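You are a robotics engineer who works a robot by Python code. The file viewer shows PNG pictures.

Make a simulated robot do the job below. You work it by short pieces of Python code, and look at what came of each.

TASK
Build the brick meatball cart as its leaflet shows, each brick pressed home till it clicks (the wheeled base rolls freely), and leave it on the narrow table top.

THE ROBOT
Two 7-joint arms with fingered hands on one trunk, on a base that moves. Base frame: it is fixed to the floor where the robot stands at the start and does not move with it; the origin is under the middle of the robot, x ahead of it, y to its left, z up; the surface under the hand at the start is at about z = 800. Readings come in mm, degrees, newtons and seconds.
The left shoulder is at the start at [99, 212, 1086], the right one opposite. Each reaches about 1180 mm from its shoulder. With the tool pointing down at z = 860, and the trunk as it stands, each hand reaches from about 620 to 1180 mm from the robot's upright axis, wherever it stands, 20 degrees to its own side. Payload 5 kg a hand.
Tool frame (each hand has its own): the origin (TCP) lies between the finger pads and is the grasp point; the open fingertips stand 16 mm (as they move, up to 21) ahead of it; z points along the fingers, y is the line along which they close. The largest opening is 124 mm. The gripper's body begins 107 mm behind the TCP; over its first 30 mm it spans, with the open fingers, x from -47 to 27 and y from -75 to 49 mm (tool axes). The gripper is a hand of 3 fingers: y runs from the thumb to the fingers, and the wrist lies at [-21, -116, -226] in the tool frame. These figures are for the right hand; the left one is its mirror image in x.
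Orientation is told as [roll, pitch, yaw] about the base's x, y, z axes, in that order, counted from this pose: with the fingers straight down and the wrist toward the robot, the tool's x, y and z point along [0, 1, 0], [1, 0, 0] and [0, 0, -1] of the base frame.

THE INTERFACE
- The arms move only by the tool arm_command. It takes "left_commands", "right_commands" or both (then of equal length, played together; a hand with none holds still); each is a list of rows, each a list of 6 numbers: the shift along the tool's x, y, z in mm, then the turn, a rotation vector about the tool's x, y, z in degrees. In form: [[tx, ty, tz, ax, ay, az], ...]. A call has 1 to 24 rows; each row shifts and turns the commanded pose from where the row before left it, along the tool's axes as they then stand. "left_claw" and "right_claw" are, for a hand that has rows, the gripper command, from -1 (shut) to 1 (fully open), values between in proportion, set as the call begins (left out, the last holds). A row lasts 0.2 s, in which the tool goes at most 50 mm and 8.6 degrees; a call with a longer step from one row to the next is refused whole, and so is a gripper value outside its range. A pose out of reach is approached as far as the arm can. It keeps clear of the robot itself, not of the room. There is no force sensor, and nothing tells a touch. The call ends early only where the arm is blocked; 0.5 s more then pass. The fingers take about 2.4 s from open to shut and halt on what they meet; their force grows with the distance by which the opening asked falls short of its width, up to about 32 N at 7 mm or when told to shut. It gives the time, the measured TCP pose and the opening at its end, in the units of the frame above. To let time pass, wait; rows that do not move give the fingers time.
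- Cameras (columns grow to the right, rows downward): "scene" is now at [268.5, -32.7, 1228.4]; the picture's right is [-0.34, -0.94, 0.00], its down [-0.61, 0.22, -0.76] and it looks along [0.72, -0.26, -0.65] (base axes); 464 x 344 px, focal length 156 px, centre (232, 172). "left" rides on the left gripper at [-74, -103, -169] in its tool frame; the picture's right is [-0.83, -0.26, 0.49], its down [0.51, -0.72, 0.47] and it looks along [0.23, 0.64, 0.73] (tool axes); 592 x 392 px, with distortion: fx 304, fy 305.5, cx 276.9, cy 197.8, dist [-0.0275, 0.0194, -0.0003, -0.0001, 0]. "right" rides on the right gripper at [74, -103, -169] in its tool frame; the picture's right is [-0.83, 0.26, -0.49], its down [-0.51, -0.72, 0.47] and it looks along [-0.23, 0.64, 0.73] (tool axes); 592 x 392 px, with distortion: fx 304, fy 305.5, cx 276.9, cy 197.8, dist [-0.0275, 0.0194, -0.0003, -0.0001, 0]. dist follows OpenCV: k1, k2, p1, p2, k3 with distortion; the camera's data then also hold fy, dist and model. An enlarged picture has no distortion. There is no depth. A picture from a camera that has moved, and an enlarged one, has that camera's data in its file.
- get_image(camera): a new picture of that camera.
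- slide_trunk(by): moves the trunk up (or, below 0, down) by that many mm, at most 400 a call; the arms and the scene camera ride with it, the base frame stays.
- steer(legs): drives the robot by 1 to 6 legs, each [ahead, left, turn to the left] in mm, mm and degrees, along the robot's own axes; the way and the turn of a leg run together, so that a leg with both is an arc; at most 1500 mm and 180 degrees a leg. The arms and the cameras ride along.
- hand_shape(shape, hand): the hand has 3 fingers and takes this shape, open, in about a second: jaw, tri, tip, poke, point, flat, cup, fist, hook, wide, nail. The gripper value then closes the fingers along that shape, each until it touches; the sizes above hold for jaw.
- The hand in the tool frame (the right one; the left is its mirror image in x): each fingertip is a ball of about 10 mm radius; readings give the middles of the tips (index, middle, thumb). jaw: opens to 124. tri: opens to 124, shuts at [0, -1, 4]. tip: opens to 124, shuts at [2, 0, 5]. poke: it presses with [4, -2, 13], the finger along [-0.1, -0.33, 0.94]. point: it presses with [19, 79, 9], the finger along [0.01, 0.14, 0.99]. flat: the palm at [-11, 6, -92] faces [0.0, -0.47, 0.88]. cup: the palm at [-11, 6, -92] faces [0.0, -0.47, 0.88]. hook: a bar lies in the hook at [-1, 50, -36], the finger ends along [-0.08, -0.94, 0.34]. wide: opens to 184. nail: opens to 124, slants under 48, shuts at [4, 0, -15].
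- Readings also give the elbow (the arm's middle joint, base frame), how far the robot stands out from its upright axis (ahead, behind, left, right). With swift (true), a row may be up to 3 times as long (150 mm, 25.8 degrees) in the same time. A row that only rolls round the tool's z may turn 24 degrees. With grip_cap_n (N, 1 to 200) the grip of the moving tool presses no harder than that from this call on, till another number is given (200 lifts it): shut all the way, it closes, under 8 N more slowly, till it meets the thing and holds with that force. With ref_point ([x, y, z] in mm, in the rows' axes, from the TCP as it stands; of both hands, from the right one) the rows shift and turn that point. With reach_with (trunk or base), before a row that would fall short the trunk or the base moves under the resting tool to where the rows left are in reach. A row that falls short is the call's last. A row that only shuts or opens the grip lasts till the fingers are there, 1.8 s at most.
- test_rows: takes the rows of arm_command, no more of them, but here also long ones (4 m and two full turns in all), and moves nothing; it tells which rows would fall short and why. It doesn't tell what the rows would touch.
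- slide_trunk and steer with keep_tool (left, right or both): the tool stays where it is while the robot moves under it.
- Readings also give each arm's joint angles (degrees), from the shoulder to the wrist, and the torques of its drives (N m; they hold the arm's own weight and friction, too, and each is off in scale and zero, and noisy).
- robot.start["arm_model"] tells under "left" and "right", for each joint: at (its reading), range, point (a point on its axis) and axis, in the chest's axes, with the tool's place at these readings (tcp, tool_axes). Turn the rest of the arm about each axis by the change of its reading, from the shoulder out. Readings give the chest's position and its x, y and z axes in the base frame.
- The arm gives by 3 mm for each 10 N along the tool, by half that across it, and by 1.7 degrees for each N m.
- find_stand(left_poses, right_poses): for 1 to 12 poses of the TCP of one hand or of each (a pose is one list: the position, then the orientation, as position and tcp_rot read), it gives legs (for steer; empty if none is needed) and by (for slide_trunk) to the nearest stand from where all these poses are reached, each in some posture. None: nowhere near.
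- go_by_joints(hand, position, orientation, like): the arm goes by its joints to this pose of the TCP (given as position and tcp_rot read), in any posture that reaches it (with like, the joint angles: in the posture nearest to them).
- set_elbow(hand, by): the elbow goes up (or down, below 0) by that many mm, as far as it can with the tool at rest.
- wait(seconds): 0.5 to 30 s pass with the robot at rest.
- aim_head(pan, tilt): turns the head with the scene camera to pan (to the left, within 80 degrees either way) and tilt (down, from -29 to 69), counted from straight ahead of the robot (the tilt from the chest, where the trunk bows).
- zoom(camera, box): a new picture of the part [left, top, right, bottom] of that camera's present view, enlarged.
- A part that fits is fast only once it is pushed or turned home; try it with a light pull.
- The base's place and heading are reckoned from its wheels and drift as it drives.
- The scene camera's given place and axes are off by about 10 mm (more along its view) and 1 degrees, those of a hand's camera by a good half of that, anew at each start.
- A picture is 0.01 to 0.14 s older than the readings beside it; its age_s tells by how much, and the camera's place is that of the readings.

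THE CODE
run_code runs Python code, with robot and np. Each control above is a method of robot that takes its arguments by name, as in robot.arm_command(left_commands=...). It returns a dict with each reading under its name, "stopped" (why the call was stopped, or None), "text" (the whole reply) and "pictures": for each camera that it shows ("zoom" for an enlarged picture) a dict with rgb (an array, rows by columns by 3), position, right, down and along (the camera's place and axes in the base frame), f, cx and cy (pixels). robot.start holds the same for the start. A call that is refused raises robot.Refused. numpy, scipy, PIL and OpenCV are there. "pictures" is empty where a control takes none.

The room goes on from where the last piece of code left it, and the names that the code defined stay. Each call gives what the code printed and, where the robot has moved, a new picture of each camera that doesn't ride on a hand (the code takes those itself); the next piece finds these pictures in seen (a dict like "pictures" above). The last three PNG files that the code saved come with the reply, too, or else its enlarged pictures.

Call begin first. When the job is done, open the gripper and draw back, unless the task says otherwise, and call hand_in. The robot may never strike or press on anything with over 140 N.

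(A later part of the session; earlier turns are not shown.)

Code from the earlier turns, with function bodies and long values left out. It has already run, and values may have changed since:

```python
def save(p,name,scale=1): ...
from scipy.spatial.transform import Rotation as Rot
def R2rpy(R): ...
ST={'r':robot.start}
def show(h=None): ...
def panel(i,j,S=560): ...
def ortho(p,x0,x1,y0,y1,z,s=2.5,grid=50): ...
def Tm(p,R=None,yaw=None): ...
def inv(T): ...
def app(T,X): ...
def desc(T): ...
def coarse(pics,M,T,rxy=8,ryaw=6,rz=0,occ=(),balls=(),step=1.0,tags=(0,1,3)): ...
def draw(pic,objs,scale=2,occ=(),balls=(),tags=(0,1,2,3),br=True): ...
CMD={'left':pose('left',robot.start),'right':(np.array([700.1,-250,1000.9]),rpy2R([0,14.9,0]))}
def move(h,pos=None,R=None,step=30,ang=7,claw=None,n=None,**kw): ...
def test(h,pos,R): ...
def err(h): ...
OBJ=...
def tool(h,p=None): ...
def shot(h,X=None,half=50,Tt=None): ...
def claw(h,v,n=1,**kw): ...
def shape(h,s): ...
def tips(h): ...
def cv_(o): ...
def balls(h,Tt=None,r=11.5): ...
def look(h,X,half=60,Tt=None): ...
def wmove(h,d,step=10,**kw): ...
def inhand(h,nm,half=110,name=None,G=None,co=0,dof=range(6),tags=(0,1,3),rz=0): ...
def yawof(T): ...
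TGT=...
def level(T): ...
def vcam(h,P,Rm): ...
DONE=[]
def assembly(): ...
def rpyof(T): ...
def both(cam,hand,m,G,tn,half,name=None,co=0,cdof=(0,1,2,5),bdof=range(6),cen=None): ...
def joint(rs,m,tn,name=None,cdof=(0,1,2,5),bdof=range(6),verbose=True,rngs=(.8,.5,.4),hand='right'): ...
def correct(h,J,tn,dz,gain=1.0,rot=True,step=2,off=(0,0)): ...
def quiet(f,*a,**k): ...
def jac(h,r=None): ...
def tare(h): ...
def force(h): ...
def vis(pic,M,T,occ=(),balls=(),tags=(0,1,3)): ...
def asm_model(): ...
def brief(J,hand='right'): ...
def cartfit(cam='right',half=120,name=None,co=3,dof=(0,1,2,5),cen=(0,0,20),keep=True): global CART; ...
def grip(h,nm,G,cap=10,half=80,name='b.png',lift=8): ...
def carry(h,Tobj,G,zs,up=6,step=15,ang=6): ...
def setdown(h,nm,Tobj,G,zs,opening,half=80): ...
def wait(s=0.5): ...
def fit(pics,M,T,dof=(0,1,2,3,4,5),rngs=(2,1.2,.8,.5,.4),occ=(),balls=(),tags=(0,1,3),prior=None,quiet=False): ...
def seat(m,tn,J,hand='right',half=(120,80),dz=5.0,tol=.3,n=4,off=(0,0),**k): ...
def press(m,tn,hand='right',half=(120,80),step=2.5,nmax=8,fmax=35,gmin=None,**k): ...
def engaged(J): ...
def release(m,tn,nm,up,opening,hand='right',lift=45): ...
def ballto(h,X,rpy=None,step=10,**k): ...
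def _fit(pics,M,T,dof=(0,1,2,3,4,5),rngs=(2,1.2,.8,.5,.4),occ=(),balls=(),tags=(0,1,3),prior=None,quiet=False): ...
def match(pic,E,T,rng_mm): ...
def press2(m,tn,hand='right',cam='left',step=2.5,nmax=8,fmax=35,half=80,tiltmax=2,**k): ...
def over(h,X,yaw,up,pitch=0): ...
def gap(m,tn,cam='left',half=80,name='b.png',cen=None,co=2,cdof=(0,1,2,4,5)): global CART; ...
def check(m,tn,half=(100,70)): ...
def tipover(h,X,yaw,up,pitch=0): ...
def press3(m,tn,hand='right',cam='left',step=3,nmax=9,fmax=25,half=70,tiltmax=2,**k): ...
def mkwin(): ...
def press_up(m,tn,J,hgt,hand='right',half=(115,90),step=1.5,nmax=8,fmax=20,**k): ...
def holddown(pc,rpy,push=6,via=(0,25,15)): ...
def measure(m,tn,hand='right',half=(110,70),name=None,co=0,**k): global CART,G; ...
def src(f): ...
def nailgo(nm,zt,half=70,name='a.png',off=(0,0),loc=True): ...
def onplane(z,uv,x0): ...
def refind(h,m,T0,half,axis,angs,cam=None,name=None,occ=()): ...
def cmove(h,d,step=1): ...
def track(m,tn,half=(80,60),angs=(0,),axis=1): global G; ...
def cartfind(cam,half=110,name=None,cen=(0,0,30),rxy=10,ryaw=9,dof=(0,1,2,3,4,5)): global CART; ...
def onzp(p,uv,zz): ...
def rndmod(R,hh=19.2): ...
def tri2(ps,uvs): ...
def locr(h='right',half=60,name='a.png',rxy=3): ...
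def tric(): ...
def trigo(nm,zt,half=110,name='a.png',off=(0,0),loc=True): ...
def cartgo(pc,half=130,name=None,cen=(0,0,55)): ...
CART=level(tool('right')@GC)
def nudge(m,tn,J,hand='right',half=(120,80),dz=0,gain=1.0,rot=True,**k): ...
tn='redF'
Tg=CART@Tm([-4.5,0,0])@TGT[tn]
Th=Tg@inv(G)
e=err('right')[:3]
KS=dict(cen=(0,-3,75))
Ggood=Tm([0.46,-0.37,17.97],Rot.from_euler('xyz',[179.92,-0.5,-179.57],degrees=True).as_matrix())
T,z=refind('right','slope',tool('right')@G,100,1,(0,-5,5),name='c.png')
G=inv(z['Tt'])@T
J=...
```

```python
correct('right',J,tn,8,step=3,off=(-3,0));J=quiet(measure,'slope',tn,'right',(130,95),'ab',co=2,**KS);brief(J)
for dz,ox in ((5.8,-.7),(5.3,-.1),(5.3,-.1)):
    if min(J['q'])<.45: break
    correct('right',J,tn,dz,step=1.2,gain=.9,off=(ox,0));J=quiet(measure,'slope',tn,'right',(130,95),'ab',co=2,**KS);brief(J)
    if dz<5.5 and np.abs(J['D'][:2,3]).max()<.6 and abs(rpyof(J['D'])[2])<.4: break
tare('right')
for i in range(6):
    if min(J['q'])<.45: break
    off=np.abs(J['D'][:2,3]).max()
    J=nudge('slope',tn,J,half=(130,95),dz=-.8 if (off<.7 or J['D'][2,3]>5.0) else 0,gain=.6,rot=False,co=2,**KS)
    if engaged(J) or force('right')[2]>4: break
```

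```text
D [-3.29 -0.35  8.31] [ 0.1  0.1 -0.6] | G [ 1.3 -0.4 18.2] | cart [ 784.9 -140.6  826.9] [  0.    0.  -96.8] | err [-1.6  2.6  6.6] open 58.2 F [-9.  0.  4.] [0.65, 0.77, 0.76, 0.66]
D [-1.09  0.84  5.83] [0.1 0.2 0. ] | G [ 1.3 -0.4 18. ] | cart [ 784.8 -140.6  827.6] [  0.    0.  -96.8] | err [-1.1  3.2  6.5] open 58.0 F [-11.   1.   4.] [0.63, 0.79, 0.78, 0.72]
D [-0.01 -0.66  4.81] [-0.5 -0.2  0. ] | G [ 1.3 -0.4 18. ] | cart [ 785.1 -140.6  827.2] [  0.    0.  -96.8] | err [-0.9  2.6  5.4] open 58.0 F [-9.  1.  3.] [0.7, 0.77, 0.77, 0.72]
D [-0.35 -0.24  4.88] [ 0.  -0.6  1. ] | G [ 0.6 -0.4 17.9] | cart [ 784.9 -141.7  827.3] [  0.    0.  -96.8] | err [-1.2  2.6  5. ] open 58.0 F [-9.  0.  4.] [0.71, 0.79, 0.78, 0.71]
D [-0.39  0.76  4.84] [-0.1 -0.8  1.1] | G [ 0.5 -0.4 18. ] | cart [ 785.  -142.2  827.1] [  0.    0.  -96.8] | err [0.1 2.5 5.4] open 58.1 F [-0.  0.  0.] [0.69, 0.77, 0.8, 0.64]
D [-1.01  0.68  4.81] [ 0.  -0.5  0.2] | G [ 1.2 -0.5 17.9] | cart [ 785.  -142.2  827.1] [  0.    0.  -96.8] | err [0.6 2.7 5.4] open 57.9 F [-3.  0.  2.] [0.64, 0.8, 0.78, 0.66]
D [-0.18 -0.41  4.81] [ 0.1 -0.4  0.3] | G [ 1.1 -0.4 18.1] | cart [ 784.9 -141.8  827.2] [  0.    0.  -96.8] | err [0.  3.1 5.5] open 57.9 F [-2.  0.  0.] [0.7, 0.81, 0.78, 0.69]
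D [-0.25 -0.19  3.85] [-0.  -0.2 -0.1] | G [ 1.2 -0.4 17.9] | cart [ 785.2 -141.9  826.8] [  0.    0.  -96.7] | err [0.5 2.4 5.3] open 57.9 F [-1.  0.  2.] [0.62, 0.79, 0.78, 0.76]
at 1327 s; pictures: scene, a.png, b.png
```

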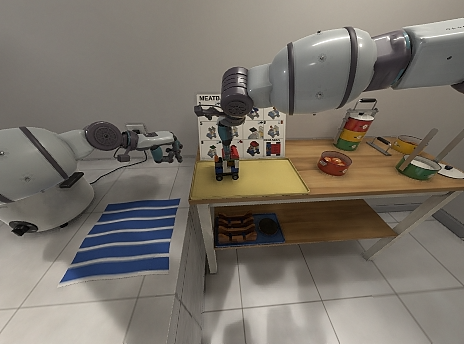

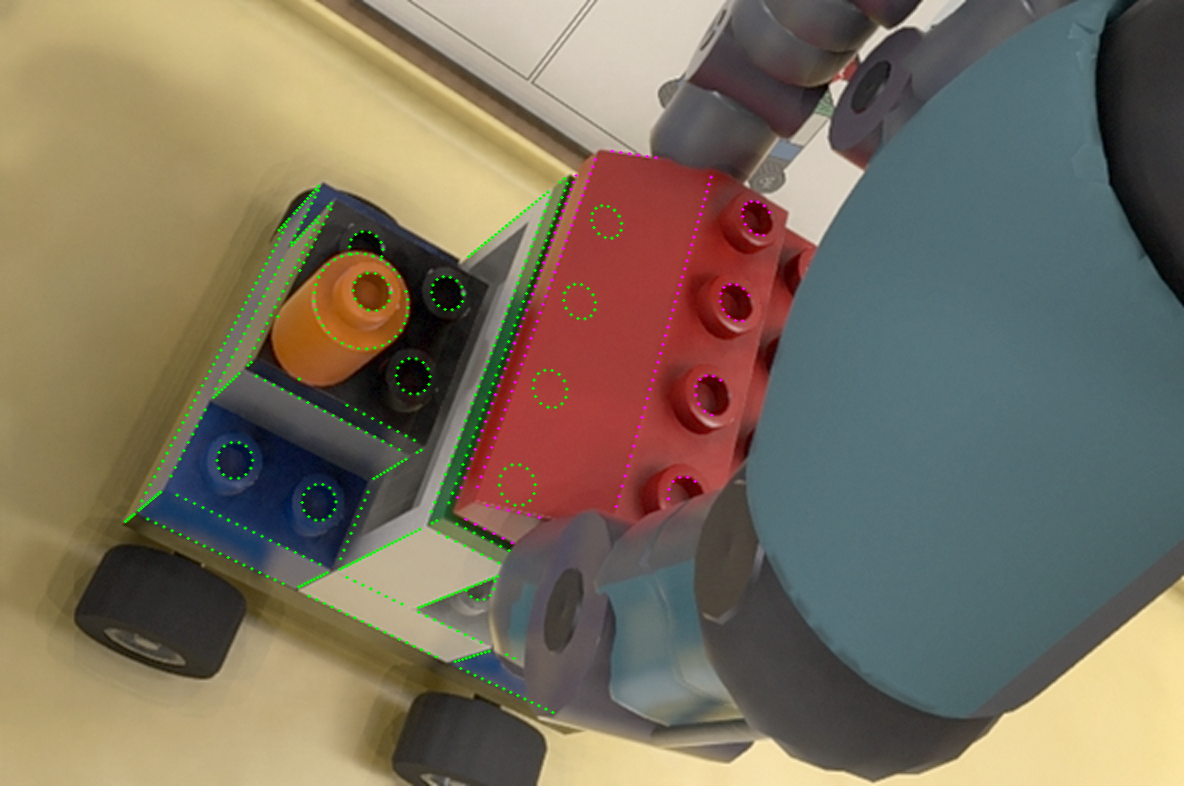

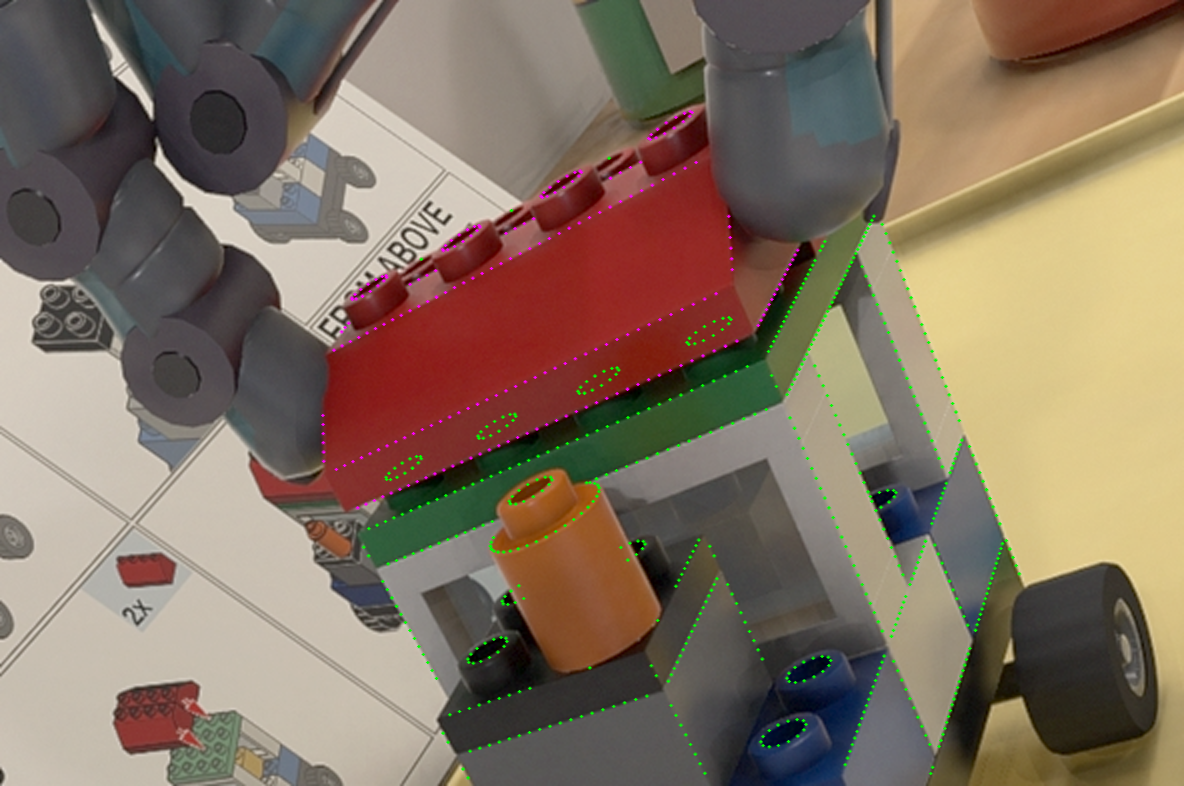

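```python
J=nudge('slope',tn,J,half=(130,95),dz=-2.0,gain=0,rot=False,co=2,**KS)
if engaged(J):
    wmove('right',[0,0,-1.5],step=1.5);claw('right',-1,grip_cap_n=24);wait(.7);tot=3.5
    KS2=dict(cen=(0,-3,75),cdof=(0,1,2,4,5))
    for i in range(9):
        T,z=refind('right','slope',tool('right')@G,110,1,(0,-3,3));G=inv(z['Tt'])@T
        J=quiet(measure,'slope',tn,'right',(130,95),'ab',co=2,**KS2);brief(J);tz=app(inv(G),tips('right'))[[0,2]];print('   ',tz.round(1).tolist())
        if J['D'][2,3]<.25 or force('right')[2]>30 or abs(rpyof(J['Tc'])[1])>1.2 or np.abs(rpyof(J['D'])[:2]).max()>7 or min(J['q'])<.4 or tz[:,2].min()<6: break
        wmove('right',[0,0,-2.5],step=1.3);tot+=2.5;wait(.5)
```

```text
D [-0.21 -0.19  3.48] [-0.   0.  -0.1] | G [ 1.3 -0.4 17.6] | cart [ 784.7 -141.8  827. ] [  0.    0.  -96.7] | err [-0.7  2.5  6.4] open 57.9 F [0. 0. 2.] [0.68, 0.77, 0.78, 0.75]
best 0 0.8 p=[784.56, -142.8, 903.18] rpy=[-0.04, 0.11, -96.62]
D [-0.18 -0.16  3.36] [-0.  -0.1 -0. ] | G [ 0.7 -0.2 17. ] | cart [ 784.7 -142.4  827.1] [  0.   -0.  -96.7] | err [-1.6  2.6  7.8] open 56.0 F [-0.  1.  4.] [0.67, 0.78, 0.78, 0.76]
    [[0.5, 38.3, 12.1], [1.8, -38.6, 13.5]]
best 0 0.8 p=[784.54, -142.37, 903.17] rpy=[-0.12, 0.22, -96.68]
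D [-0.2  -0.15  3.32] [-0.  -0.1 -0. ] | G [ 0.7 -0.  16.9] | cart [ 784.2 -142.3  827. ] [  0.   -0.  -96.7] | err [-1.7  3.  10.1] open 56.0 F [1. 1. 5.] [0.66, 0.78, 0.76, 0.76]
    [[0.5, 38.1, 12.1], [1.8, -38.8, 13.3]]
best -3 0.8 p=[784.48, -141.1, 903.86] rpy=[0.07, 0.18, -96.63]
D [-0.18 -0.18  3.19] [ 0.  0. -0.] | G [ 0.6  0.1 16.9] | cart [ 784.1 -141.2  826.8] [ -0.   -0.  -96.7] | err [-1.2  4.8 12.4] open 56.0 F [ 0.  0. 10.] [0.63, 0.79, 0.77, 0.77]
    [[0.4, 37.9, 12.0], [1.8, -38.7, 13.5]]
best -3 0.81 p=[784.47, -141.03, 903.44] rpy=[0.18, 0.27, -96.61]
D [-0.17 -0.16  2.99] [ 0.1  0.  -0. ] | G [ 0.6  0.  16.6] | cart [ 784.5 -141.2  826.7] [  0.   -0.  -96.7] | err [-1.1  4.5 14.4] open 56.0 F [ 1.  1. 12.] [0.66, 0.79, 0.75, 0.74]
    [[0.4, 38.0, 11.8], [1.8, -38.6, 13.2]]
best 0 0.8 p=[784.82, -141.2, 903.17] rpy=[0.23, 0.32, -96.64]
D [-0.16 -0.11  2.84] [ 0.2 -0.  -0. ] | G [ 0.6 -0.1 16.4] | cart [ 784.5 -141.5  826.9] [  0.    0.  -96.7] | err [-0.3  3.9 16.2] open 56.0 F [-1.  1. 16.] [0.67, 0.78, 0.76, 0.75]
    [[0.4, 38.2, 11.5], [1.8, -38.4, 13.0]]
best 0 0.81 p=[785.43, -140.67, 901.83] rpy=[0.42, 0.21, -96.63]
D [-0.16 -0.14  2.62] [ 0.4 -0.1 -0.1] | G [ 0.6 -0.3 16. ] | cart [ 784.8 -141.   826.4] [ -0.   -0.  -96.7] | err [-0.2  4.3 18.2] open 56.0 F [ 0.  1. 19.] [0.6, 0.78, 0.77, 0.73]
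    [[0.4, 38.3, 11.1], [0.7, -39.6, 12.7]]
best 0 0.8 p=[785.61, -140.89, 899.62] rpy=[0.5, 0.25, -96.53]
D [-0.08 -0.04 -0.01] [ 0.   0.2 -0. ] | G [ 0.4  0.2 16.1] | cart [ 784.8 -140.7  826.9] [  0.    0.  -96.7] | err [-0.6  4.7 18.1] open 56.1 F [ 1.  1. 21.] [0.68, 0.78, 0.78, 0.64]
    [[0.3, 37.8, 11.4], [0.3, -38.7, 12.5]]
at 1337 s; pictures: scene, a.png, b.png
```

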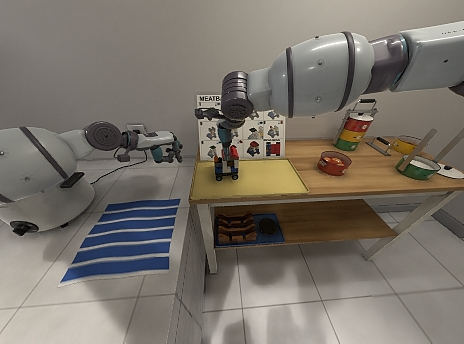

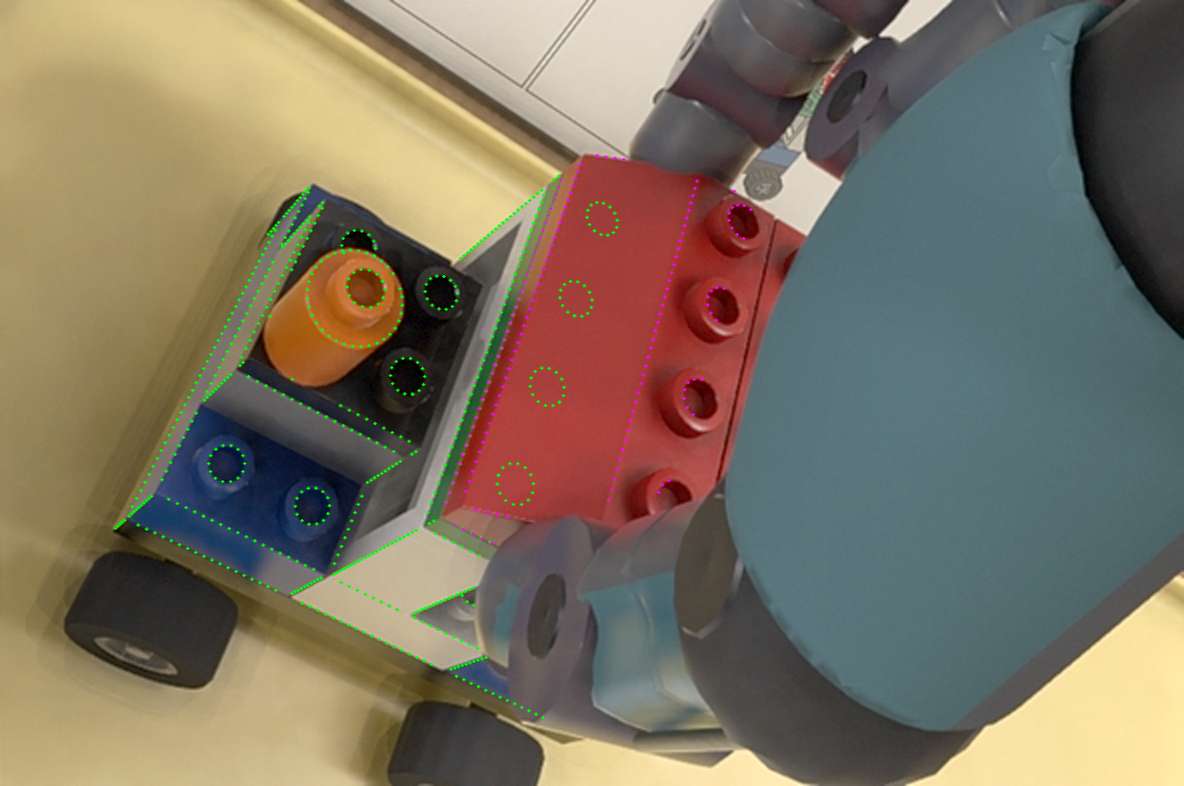

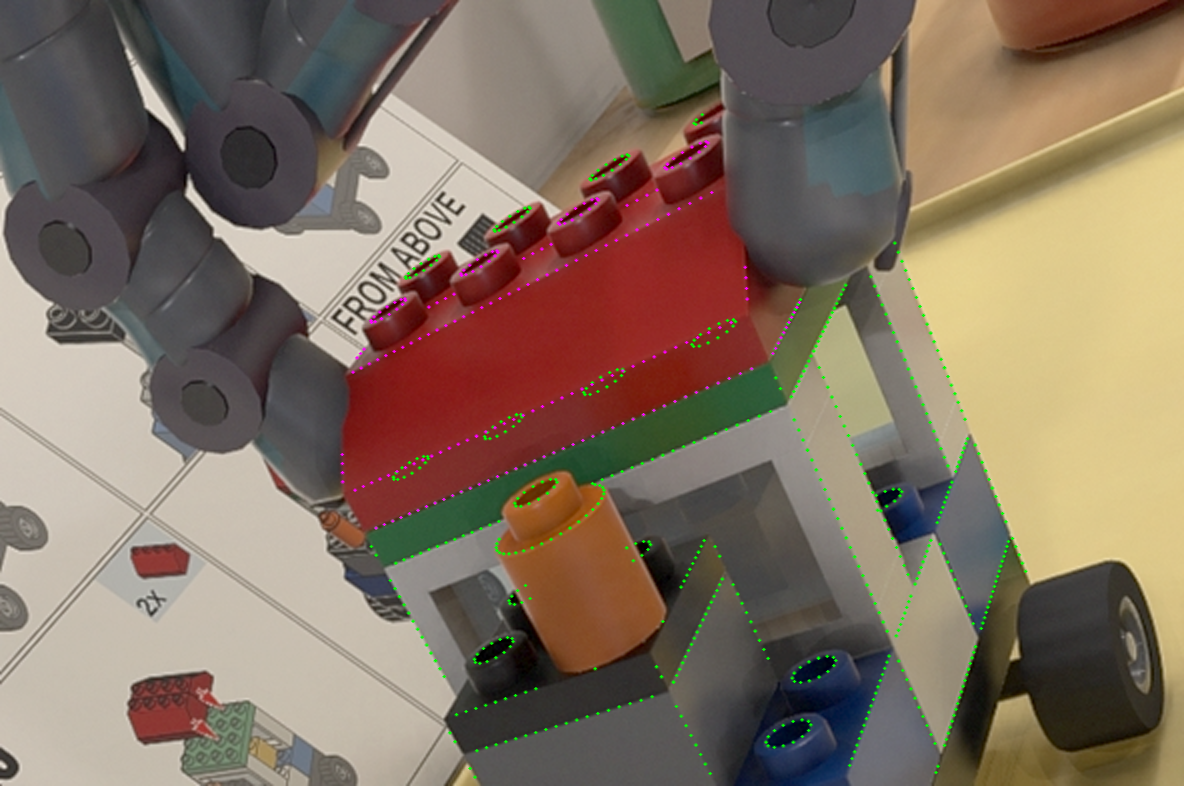

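```python
wmove('right',[0,0,-2.5],step=1.3);wait(.5);print(force('right'))
wmove('right',[0,0,14],step=1.5);wait(.4);claw('right',-1,grip_cap_n=10);wait(.5);print(force('right'),err('right'))
DONE.append(('slope','redF'));OBJ.pop('redA',None)
wmove('right',[0,0,6],step=1.2);wait(.7);CART[2,3]=830;print(force('right'))
A=asm_model();z=look('left',app(CART,[0,0,50]),110);b=balls('left')+balls('right')
T=coarse(z,A,CART,rxy=3,ryaw=1,rz=3,balls=b);T,inf=fit(z,A,T,balls=b);save(draw(z,[(A,T)],balls=b,tags=(0,1,3)),'b.png')
wmove('right',[0,0,826.7-T[2,3]-.8],step=1.2);wait(.6);print(force('right'))
claw('right',cv_(66));claw('right',cv_(78));wmove('right',[0,0,45],step=8);wait(.5);CART[2,3]=826.7
T=cartfind('left',110,'a.png',rxy=5,ryaw=2,cen=(0,0,50))
```

```text
[ 1.51  0.52 22.23]
[ 1.23 -0.12  2.7 ] [-1.42  2.4   8.03 -0.23 -0.04 -0.01]
[-0.03  0.84 -1.9 ]
fit p=[782.61, -140.64, 830.48] rpy=[-0.68, 0.68, -97.27] N 868 inl 0.81 med 0.086
[ 0.59  0.82 -0.46]
fit p=[782.64, -142.16, 826.55] rpy=[-0.1, 0.03, -97.01] N 949 inl 0.82 med 0.091
at 1350 s; pictures: scene, b.png, a.png
```

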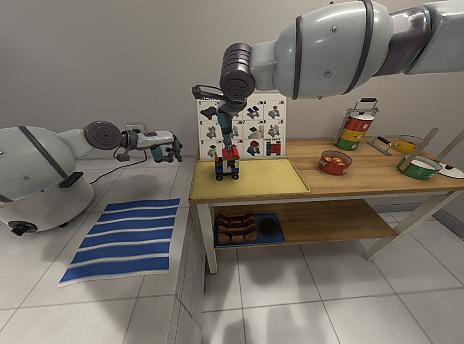

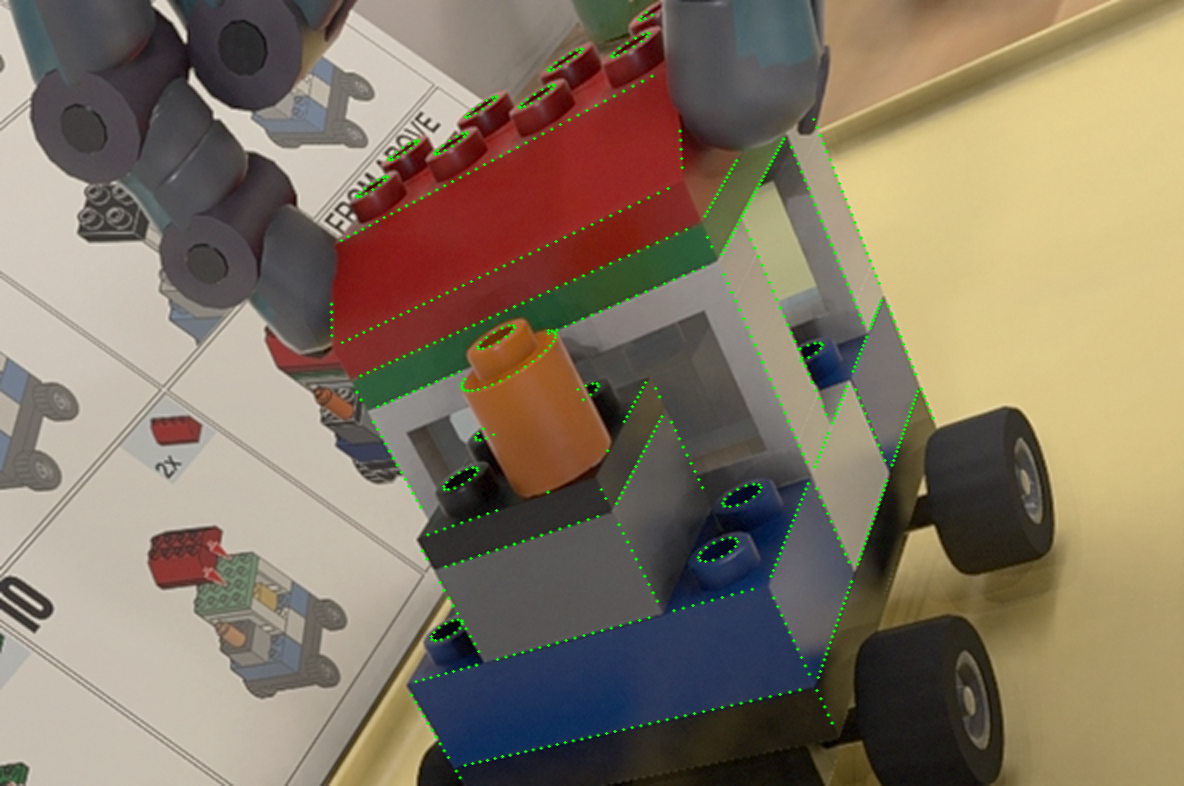

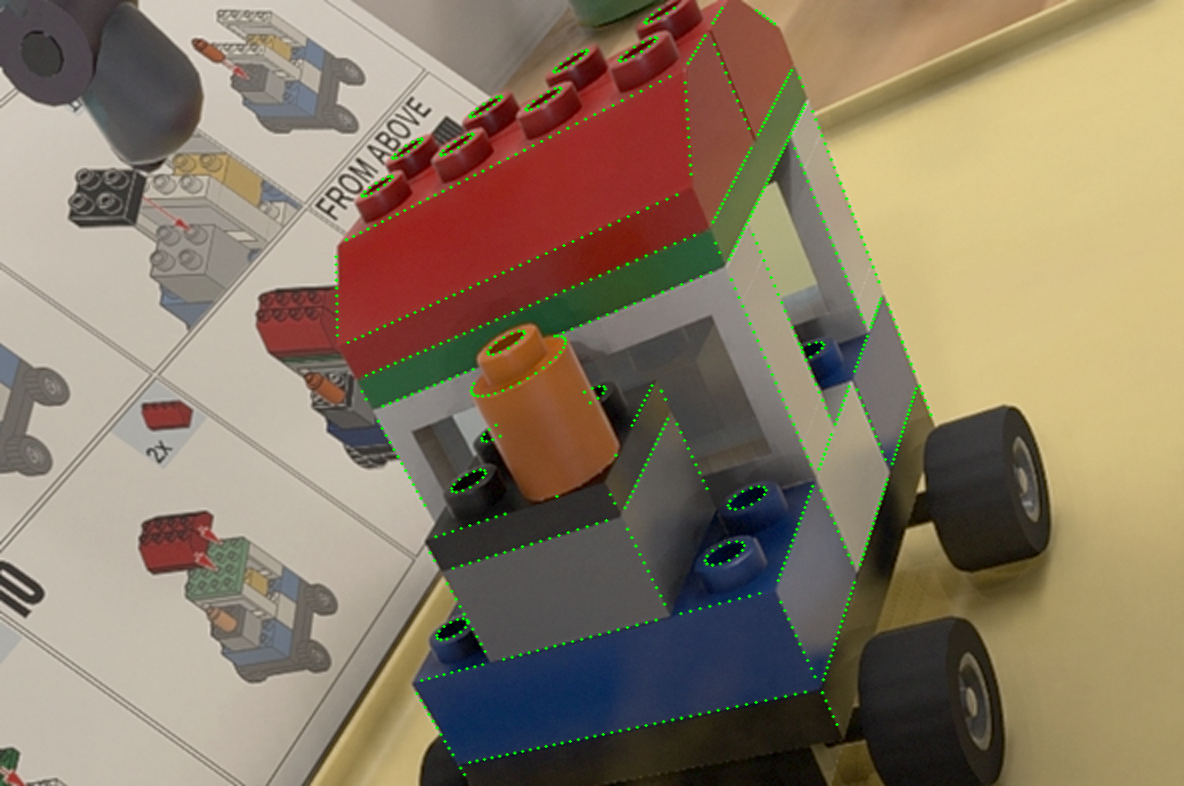

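```python
move('right',[760,-300,1010],[0,0,-10],step=20);wait(.6)
ims=[panel(2,2),panel(2,3)];save(np.hstack([i if isinstance(i,np.ndarray) else i['rgb'] for i in ims]),'c.png')
move('right',[740,-640,1060],[0,0,-10],step=25);wait(.6);show()
z=shot('right');ZT=z;save(z['rgb'],'a.png',2)
save(ortho(z,540,1000,-800,-400,800,s=2.2,grid=50),'b.png')
```

```text
left [840.1, 46.8, 869.5] [-0.2, -23.7, -60.0] open 0.2 J [116.6, 47.3, -83.9, 96.8, 102.1, -31.0, -21.3] T [41.38, -0.18, 22.67, 2.75, 0.38, 1.42, 0.41] elb [444.3, 540.9, 1034.0]
right [737.4, -636.3, 1067.6] [-0.1, 0.1, -9.7] open 78.5 J [-11.2, 101.0, 64.8, 89.7, 85.3, -72.1, 19.9] T [22.5, 25.21, 19.09, -0.2, -0.38, 1.26, 0.21] elb [201.5, -675.9, 1160.7]
at 1357 s; pictures: scene, c.png, a.png, b.png
```

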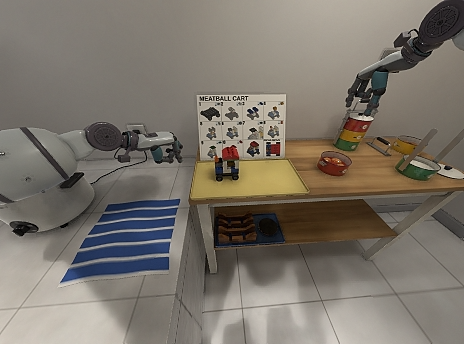

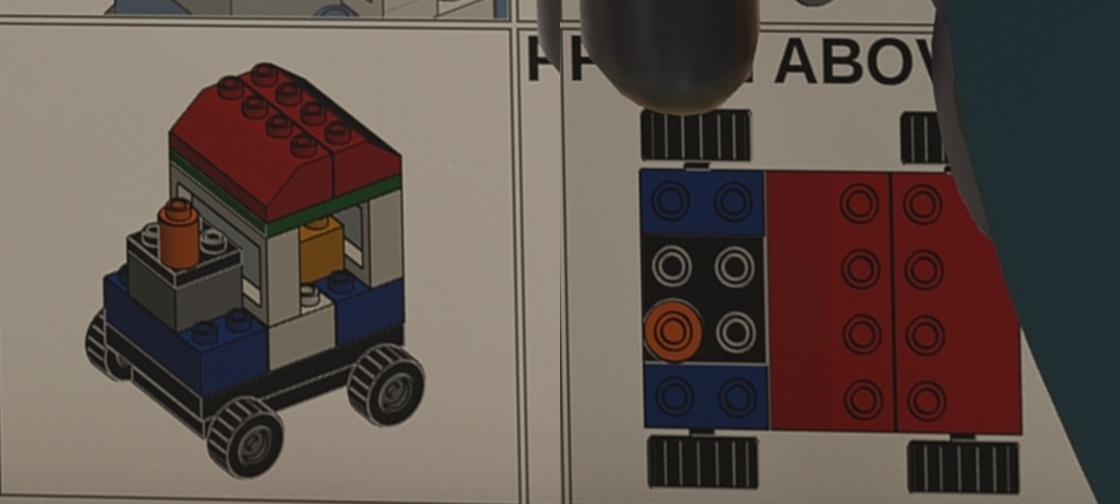

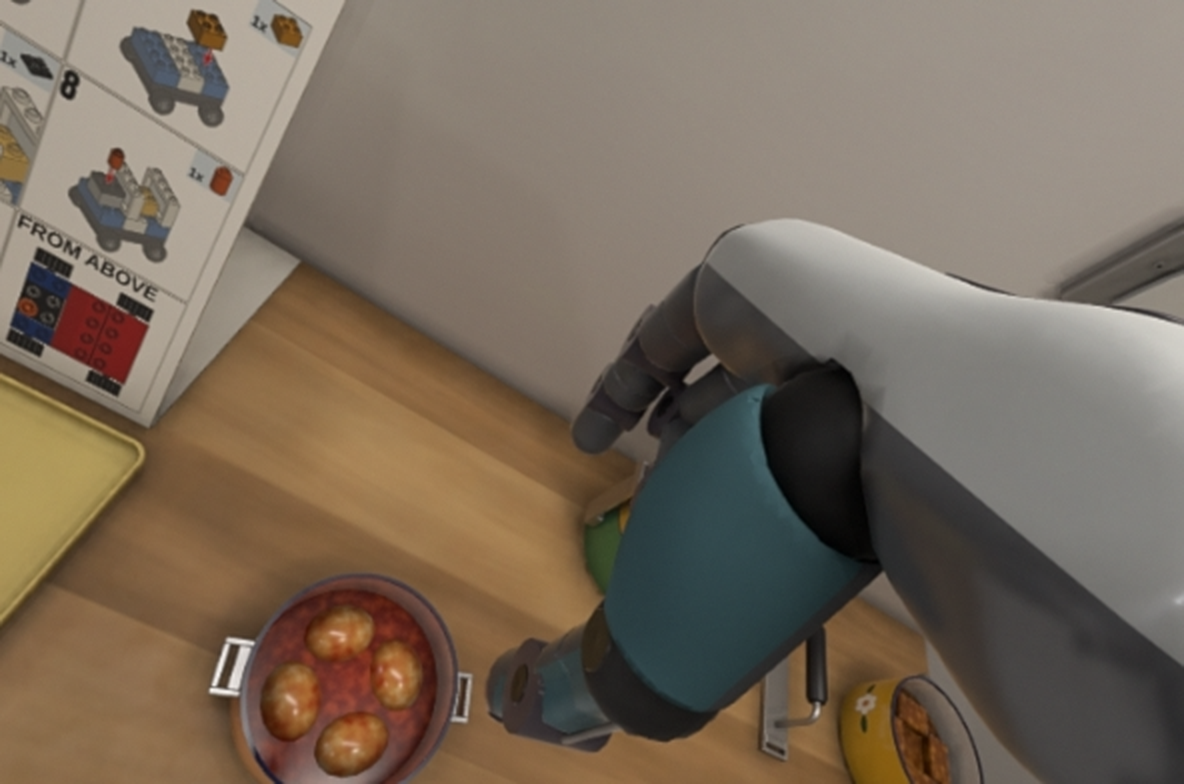

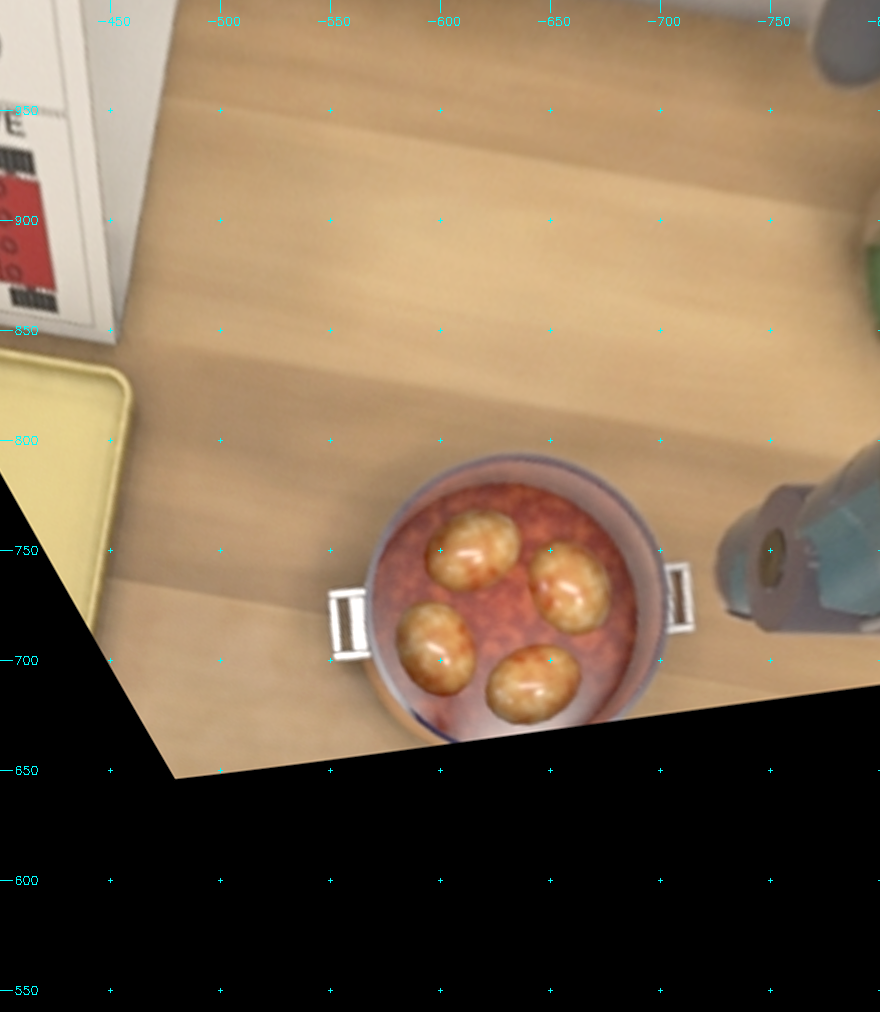

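```python
hy=yawof(CART)+90;Pg=app(CART,[6,0,79])
move('right',[780,-300,1000],[0,0,hy],step=25);shape('right','tri');claw('right',cv_(82))
move('right',np.r_[Pg[:2],985],step=15);move('right',Pg+[0,0,40]-err('right')[:3],step=10);wait(.6)
d=cartgo([6,0,84]);print(d);wmove('right',d,step=5);wait(.6)
d=cartgo([6,0,74]);print(d);wmove('right',d,step=2);wait(.6);d=cartgo([6,0,74]);print(d)
if np.abs(d).max()>1.2: wmove('right',d*.8,step=1);wait(.5)
tare('right');claw('right',-1,grip_cap_n=12);wait(.6)
T=cartfind('right',130,None,rxy=4,ryaw=2,cen=(0,0,55));print(app(inv(T)@tool('right'),tips('right')),ST['r']['right_opening'])
wmove('right',[0,0,8],step=2);wait(1.5);CART[2,3]+=7
T=cartfind('right',130,'a.png',rxy=3,ryaw=1,cen=(0,0,55));print(app(inv(T)@tool('right'),tips('right')),ST['r']['right_opening'],force('right'));GC=inv(tool('right'))@T
z=shot('left',app(CART,[0,0,45]),125);save(z['rgb'],'b.png',2)
Th=Tm([875,-590,822.3],yaw=-99.5)@inv(GC);print(Th[:3,3],R2rpy(Th[:3,:3]),test('right',Th[:3,3],Th[:3,:3]),test('right',Th[:3,3]+[0,0,90],Th[:3,:3]))
```

```text
fit p=[783.49, -142.0, 825.98] rpy=[0.0, 0.0, -97.06] N 851 inl 0.76 med 0.085
[  0.73   0.74 -30.99]
fit p=[782.99, -142.86, 826.11] rpy=[0.0, 0.0, -97.06] N 800 inl 0.76 med 0.082
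[ 0.75 -0.41 -9.13]
fit p=[783.69, -142.11, 826.52] rpy=[0.0, 0.0, -97.09] N 766 inl 0.73 med 0.088
[-0.4   0.61 -0.36]
fit p=[783.51, -142.22, 826.85] rpy=[0.21, -0.06, -97.16] N 723 inl 0.76 med 0.078
[[ -5.47  39.16  74.16]
 [ 19.83  38.65  74.26]
 [  6.51 -40.04  74.9 ]] 56.9
fit p=[783.38, -143.36, 835.17] rpy=[0.27, -0.86, -96.24] N 717 inl 0.77 med 0.074
[[ -4.85  39.46  74.3 ]
 [ 19.73  38.46  73.84]
 [  6.75 -40.63  76.  ]] 56.7 [ 0.77 -0.22 -1.06]
[ 875.84 -597.    901.1 ] [  0.37   0.28 -10.43] ok ok
at 1376 s; pictures: scene, a.png, b.png
```

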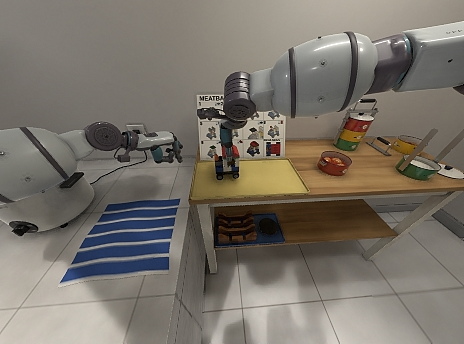

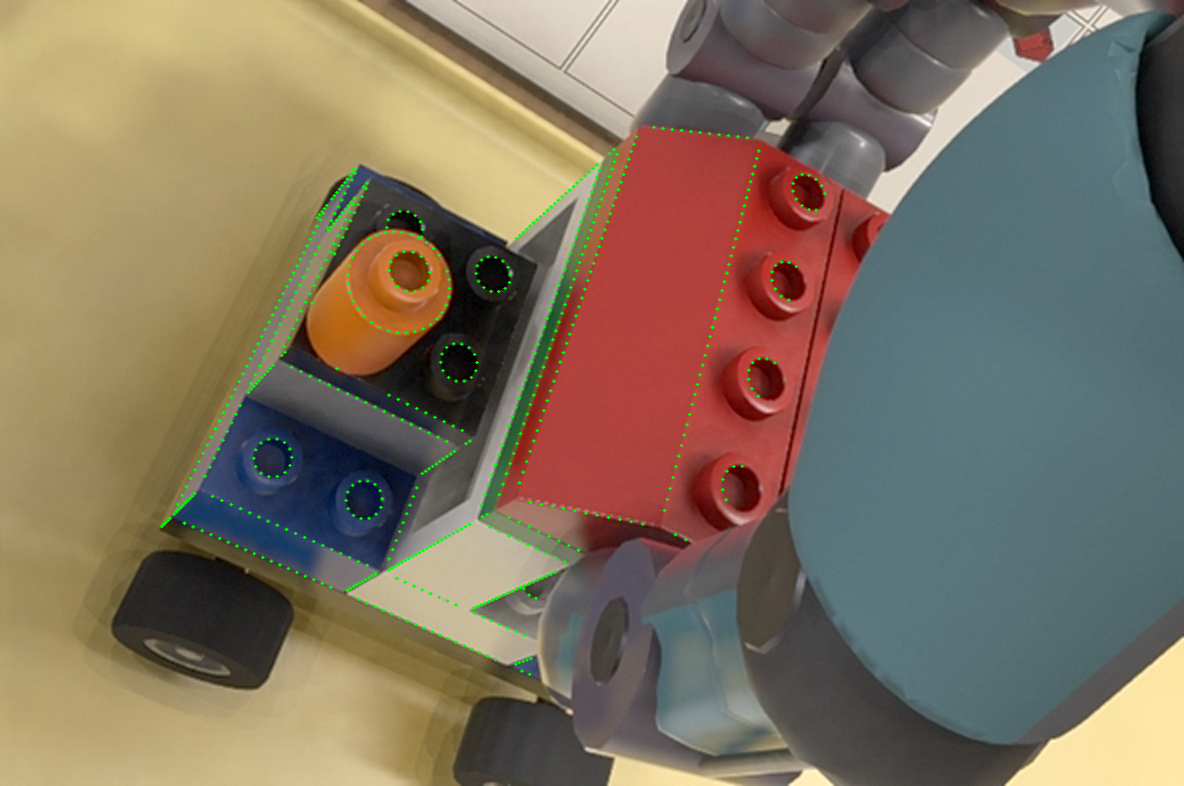

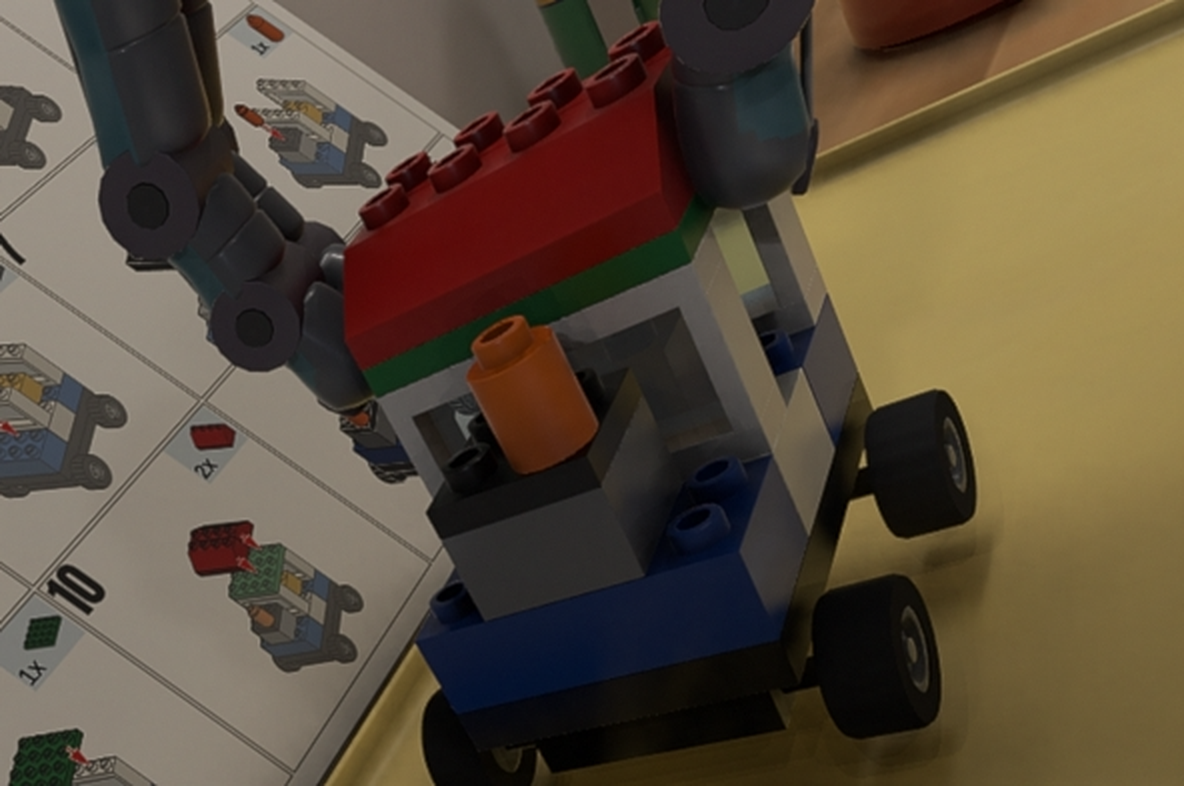

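```python
zc=CMD['right'][0][2]
move('right',[760,-360,zc+8],Th[:3,:3],step=12,ang=2);wait(.4)
CART=level(tool('right')@GC);T=cartfind('right',130,None,rxy=3,ryaw=1,cen=(0,0,55));print(app(inv(T)@tool('right'),tips('right')),ST['r']['right_opening'])
if np.abs((inv(tool('right'))@T)[:3,3]-GC[:3,3]).max()<4:
    wmove('right',[0,0,68],step=10);zc=CMD['right'][0][2]
    move('right',[785,-520,zc],step=12);move('right',[877,-600,zc],step=12);wait(.5)
    e=err('right')[:3];move('right',Th[:3,3]+[0,0,20]-e,step=8);wait(.6)
    CART=level(tool('right')@GC);T=cartfind('right',160,'a.png',rxy=3,ryaw=1,cen=(0,0,45));print(app(inv(T)@tool('right'),tips('right')),ST['r']['right_opening']);show()
```

```text
fit p=[758.07, -352.32, 842.38] rpy=[-0.32, -0.09, -100.02] N 729 inl 0.72 med 0.076
[[ -5.2   39.16  74.66]
 [ 18.4   38.81  73.88]
 [  7.14 -40.67  75.65]] 56.5
fit p=[874.2, -589.9, 841.68] rpy=[-0.74, -0.1, -99.97] N 729 inl 0.62 med 0.122
[[ -5.38  37.4   74.93]
 [ 18.62  38.3   74.64]
 [  7.09 -40.57  75.76]] 55.9
left [841.8, 47.2, 869.7] [-0.2, -23.7, -60.0] open 0.2 J [116.7, 47.3, -83.9, 96.9, 102.1, -31.0, -21.3] T [40.97, 0.27, 22.94, 2.65, 0.43, 1.47, 0.37] elb [443.0, 537.3, 1032.9]
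right [875.3, -596.9, 921.0] [-0.1, 0.0, -10.2] open 55.9 J [-27.3, 115.7, 58.2, 76.7, 88.0, -50.9, 24.7] T [33.4, 14.84, 20.3, -3.27, -0.25, 1.25, 0.33] elb [315.9, -629.9, 1174.9]
at 1392 s; pictures: scene, a.png
```

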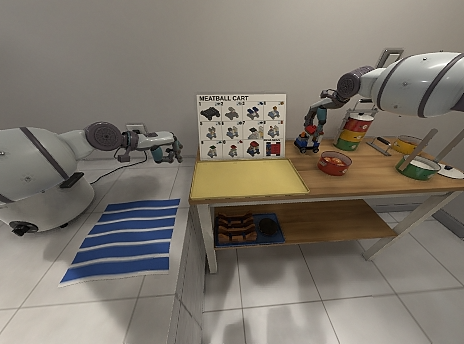

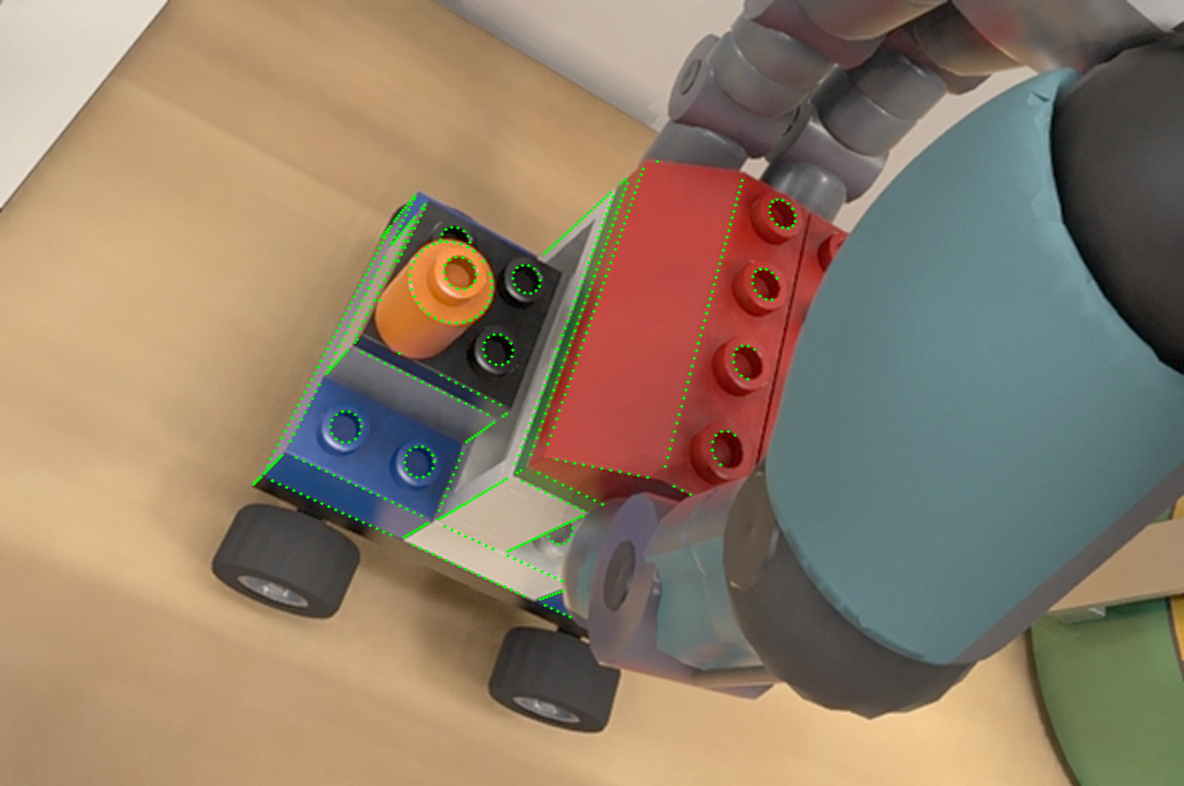

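```python
wmove('right',[0,0,-14],step=3);wait(.6);tare('right')
for i in range(8):
    wmove('right',[0,0,-1.5],step=1.5);wait(.5);f=force('right');zc=(tool('right')@GC)[2,3];print(round(zc,1),f.round(1),err('right')[:3].round(1))
    if f[2]>3.5 and zc<824.5: break
CART=level(tool('right')@GC);T=cartfind('right',160,'a.png',rxy=3,ryaw=1,cen=(0,0,45))
```

```text
826.6 [ 2.1  0.6 -1.3] [-0.4  3.1  8.4]
825.2 [ 0.8 -0.8 -0.7] [-1.4  2.   8. ]
823.8 [ 2.9 -0.3 -3.3] [-0.9  3.5  8.7]
823.6 [ 1.4 -0.9 -0.6] [-0.9  3.5 10. ]
823.2 [ 1.9 -0.4  0. ] [-1.9  4.1 11.1]
823.4 [ 0.5 -0.4  3. ] [-1.4  3.3 13.1]
823.0 [ 1.1 -0.1  3.8] [-1.7  3.7 14.2]
fit p=[874.04, -590.73, 823.49] rpy=[-0.01, 0.05, -99.54] N 710 inl 0.65 med 0.121
at 1401 s; pictures: scene, a.png
```

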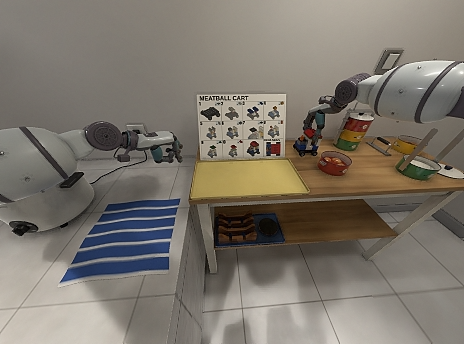

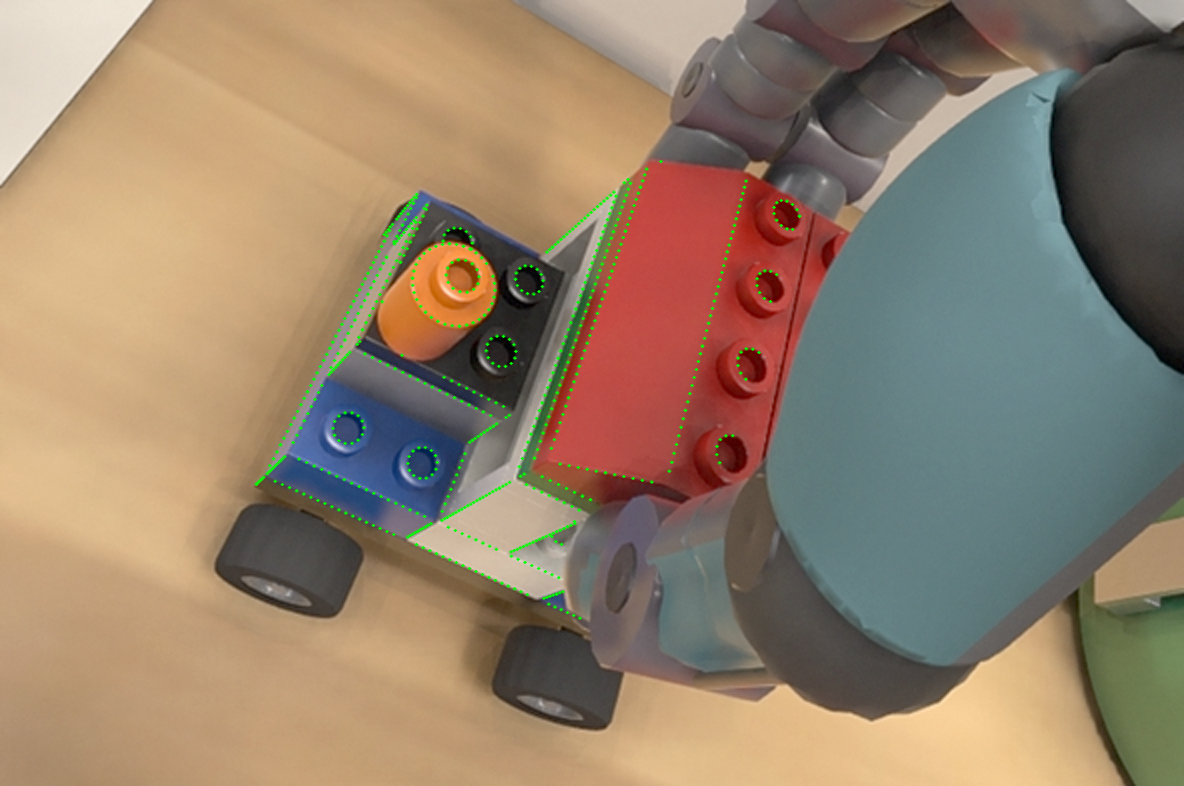

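```python
wmove('right',[0,0,3],step=1);wait(.5);claw('right',-1,grip_cap_n=5);wait(.4)
claw('right',cv_(66));claw('right',cv_(84));wmove('right',[0,0,70],step=8);wait(.8)
T1=cartfind('right',150,None,rxy=6,ryaw=2,cen=(0,0,45));wait(6)
T2=cartfind('right',150,None,rxy=4,ryaw=1,cen=(0,0,45))
move('right',[800,-640,1000],step=15);wait(.6)
z=shot('right',app(CART,[0,0,45]),110);save(z['rgb'],'a.png',2)
z=shot('right');save(z['rgb'],'b.png',2)
```

```text
fit p=[874.29, -590.16, 823.27] rpy=[0.05, 0.03, -99.62] N 891 inl 0.64 med 0.104
fit p=[874.31, -590.14, 823.28] rpy=[0.05, 0.03, -99.64] N 890 inl 0.63 med 0.110
at 1417 s; pictures: scene, a.png, b.png
```

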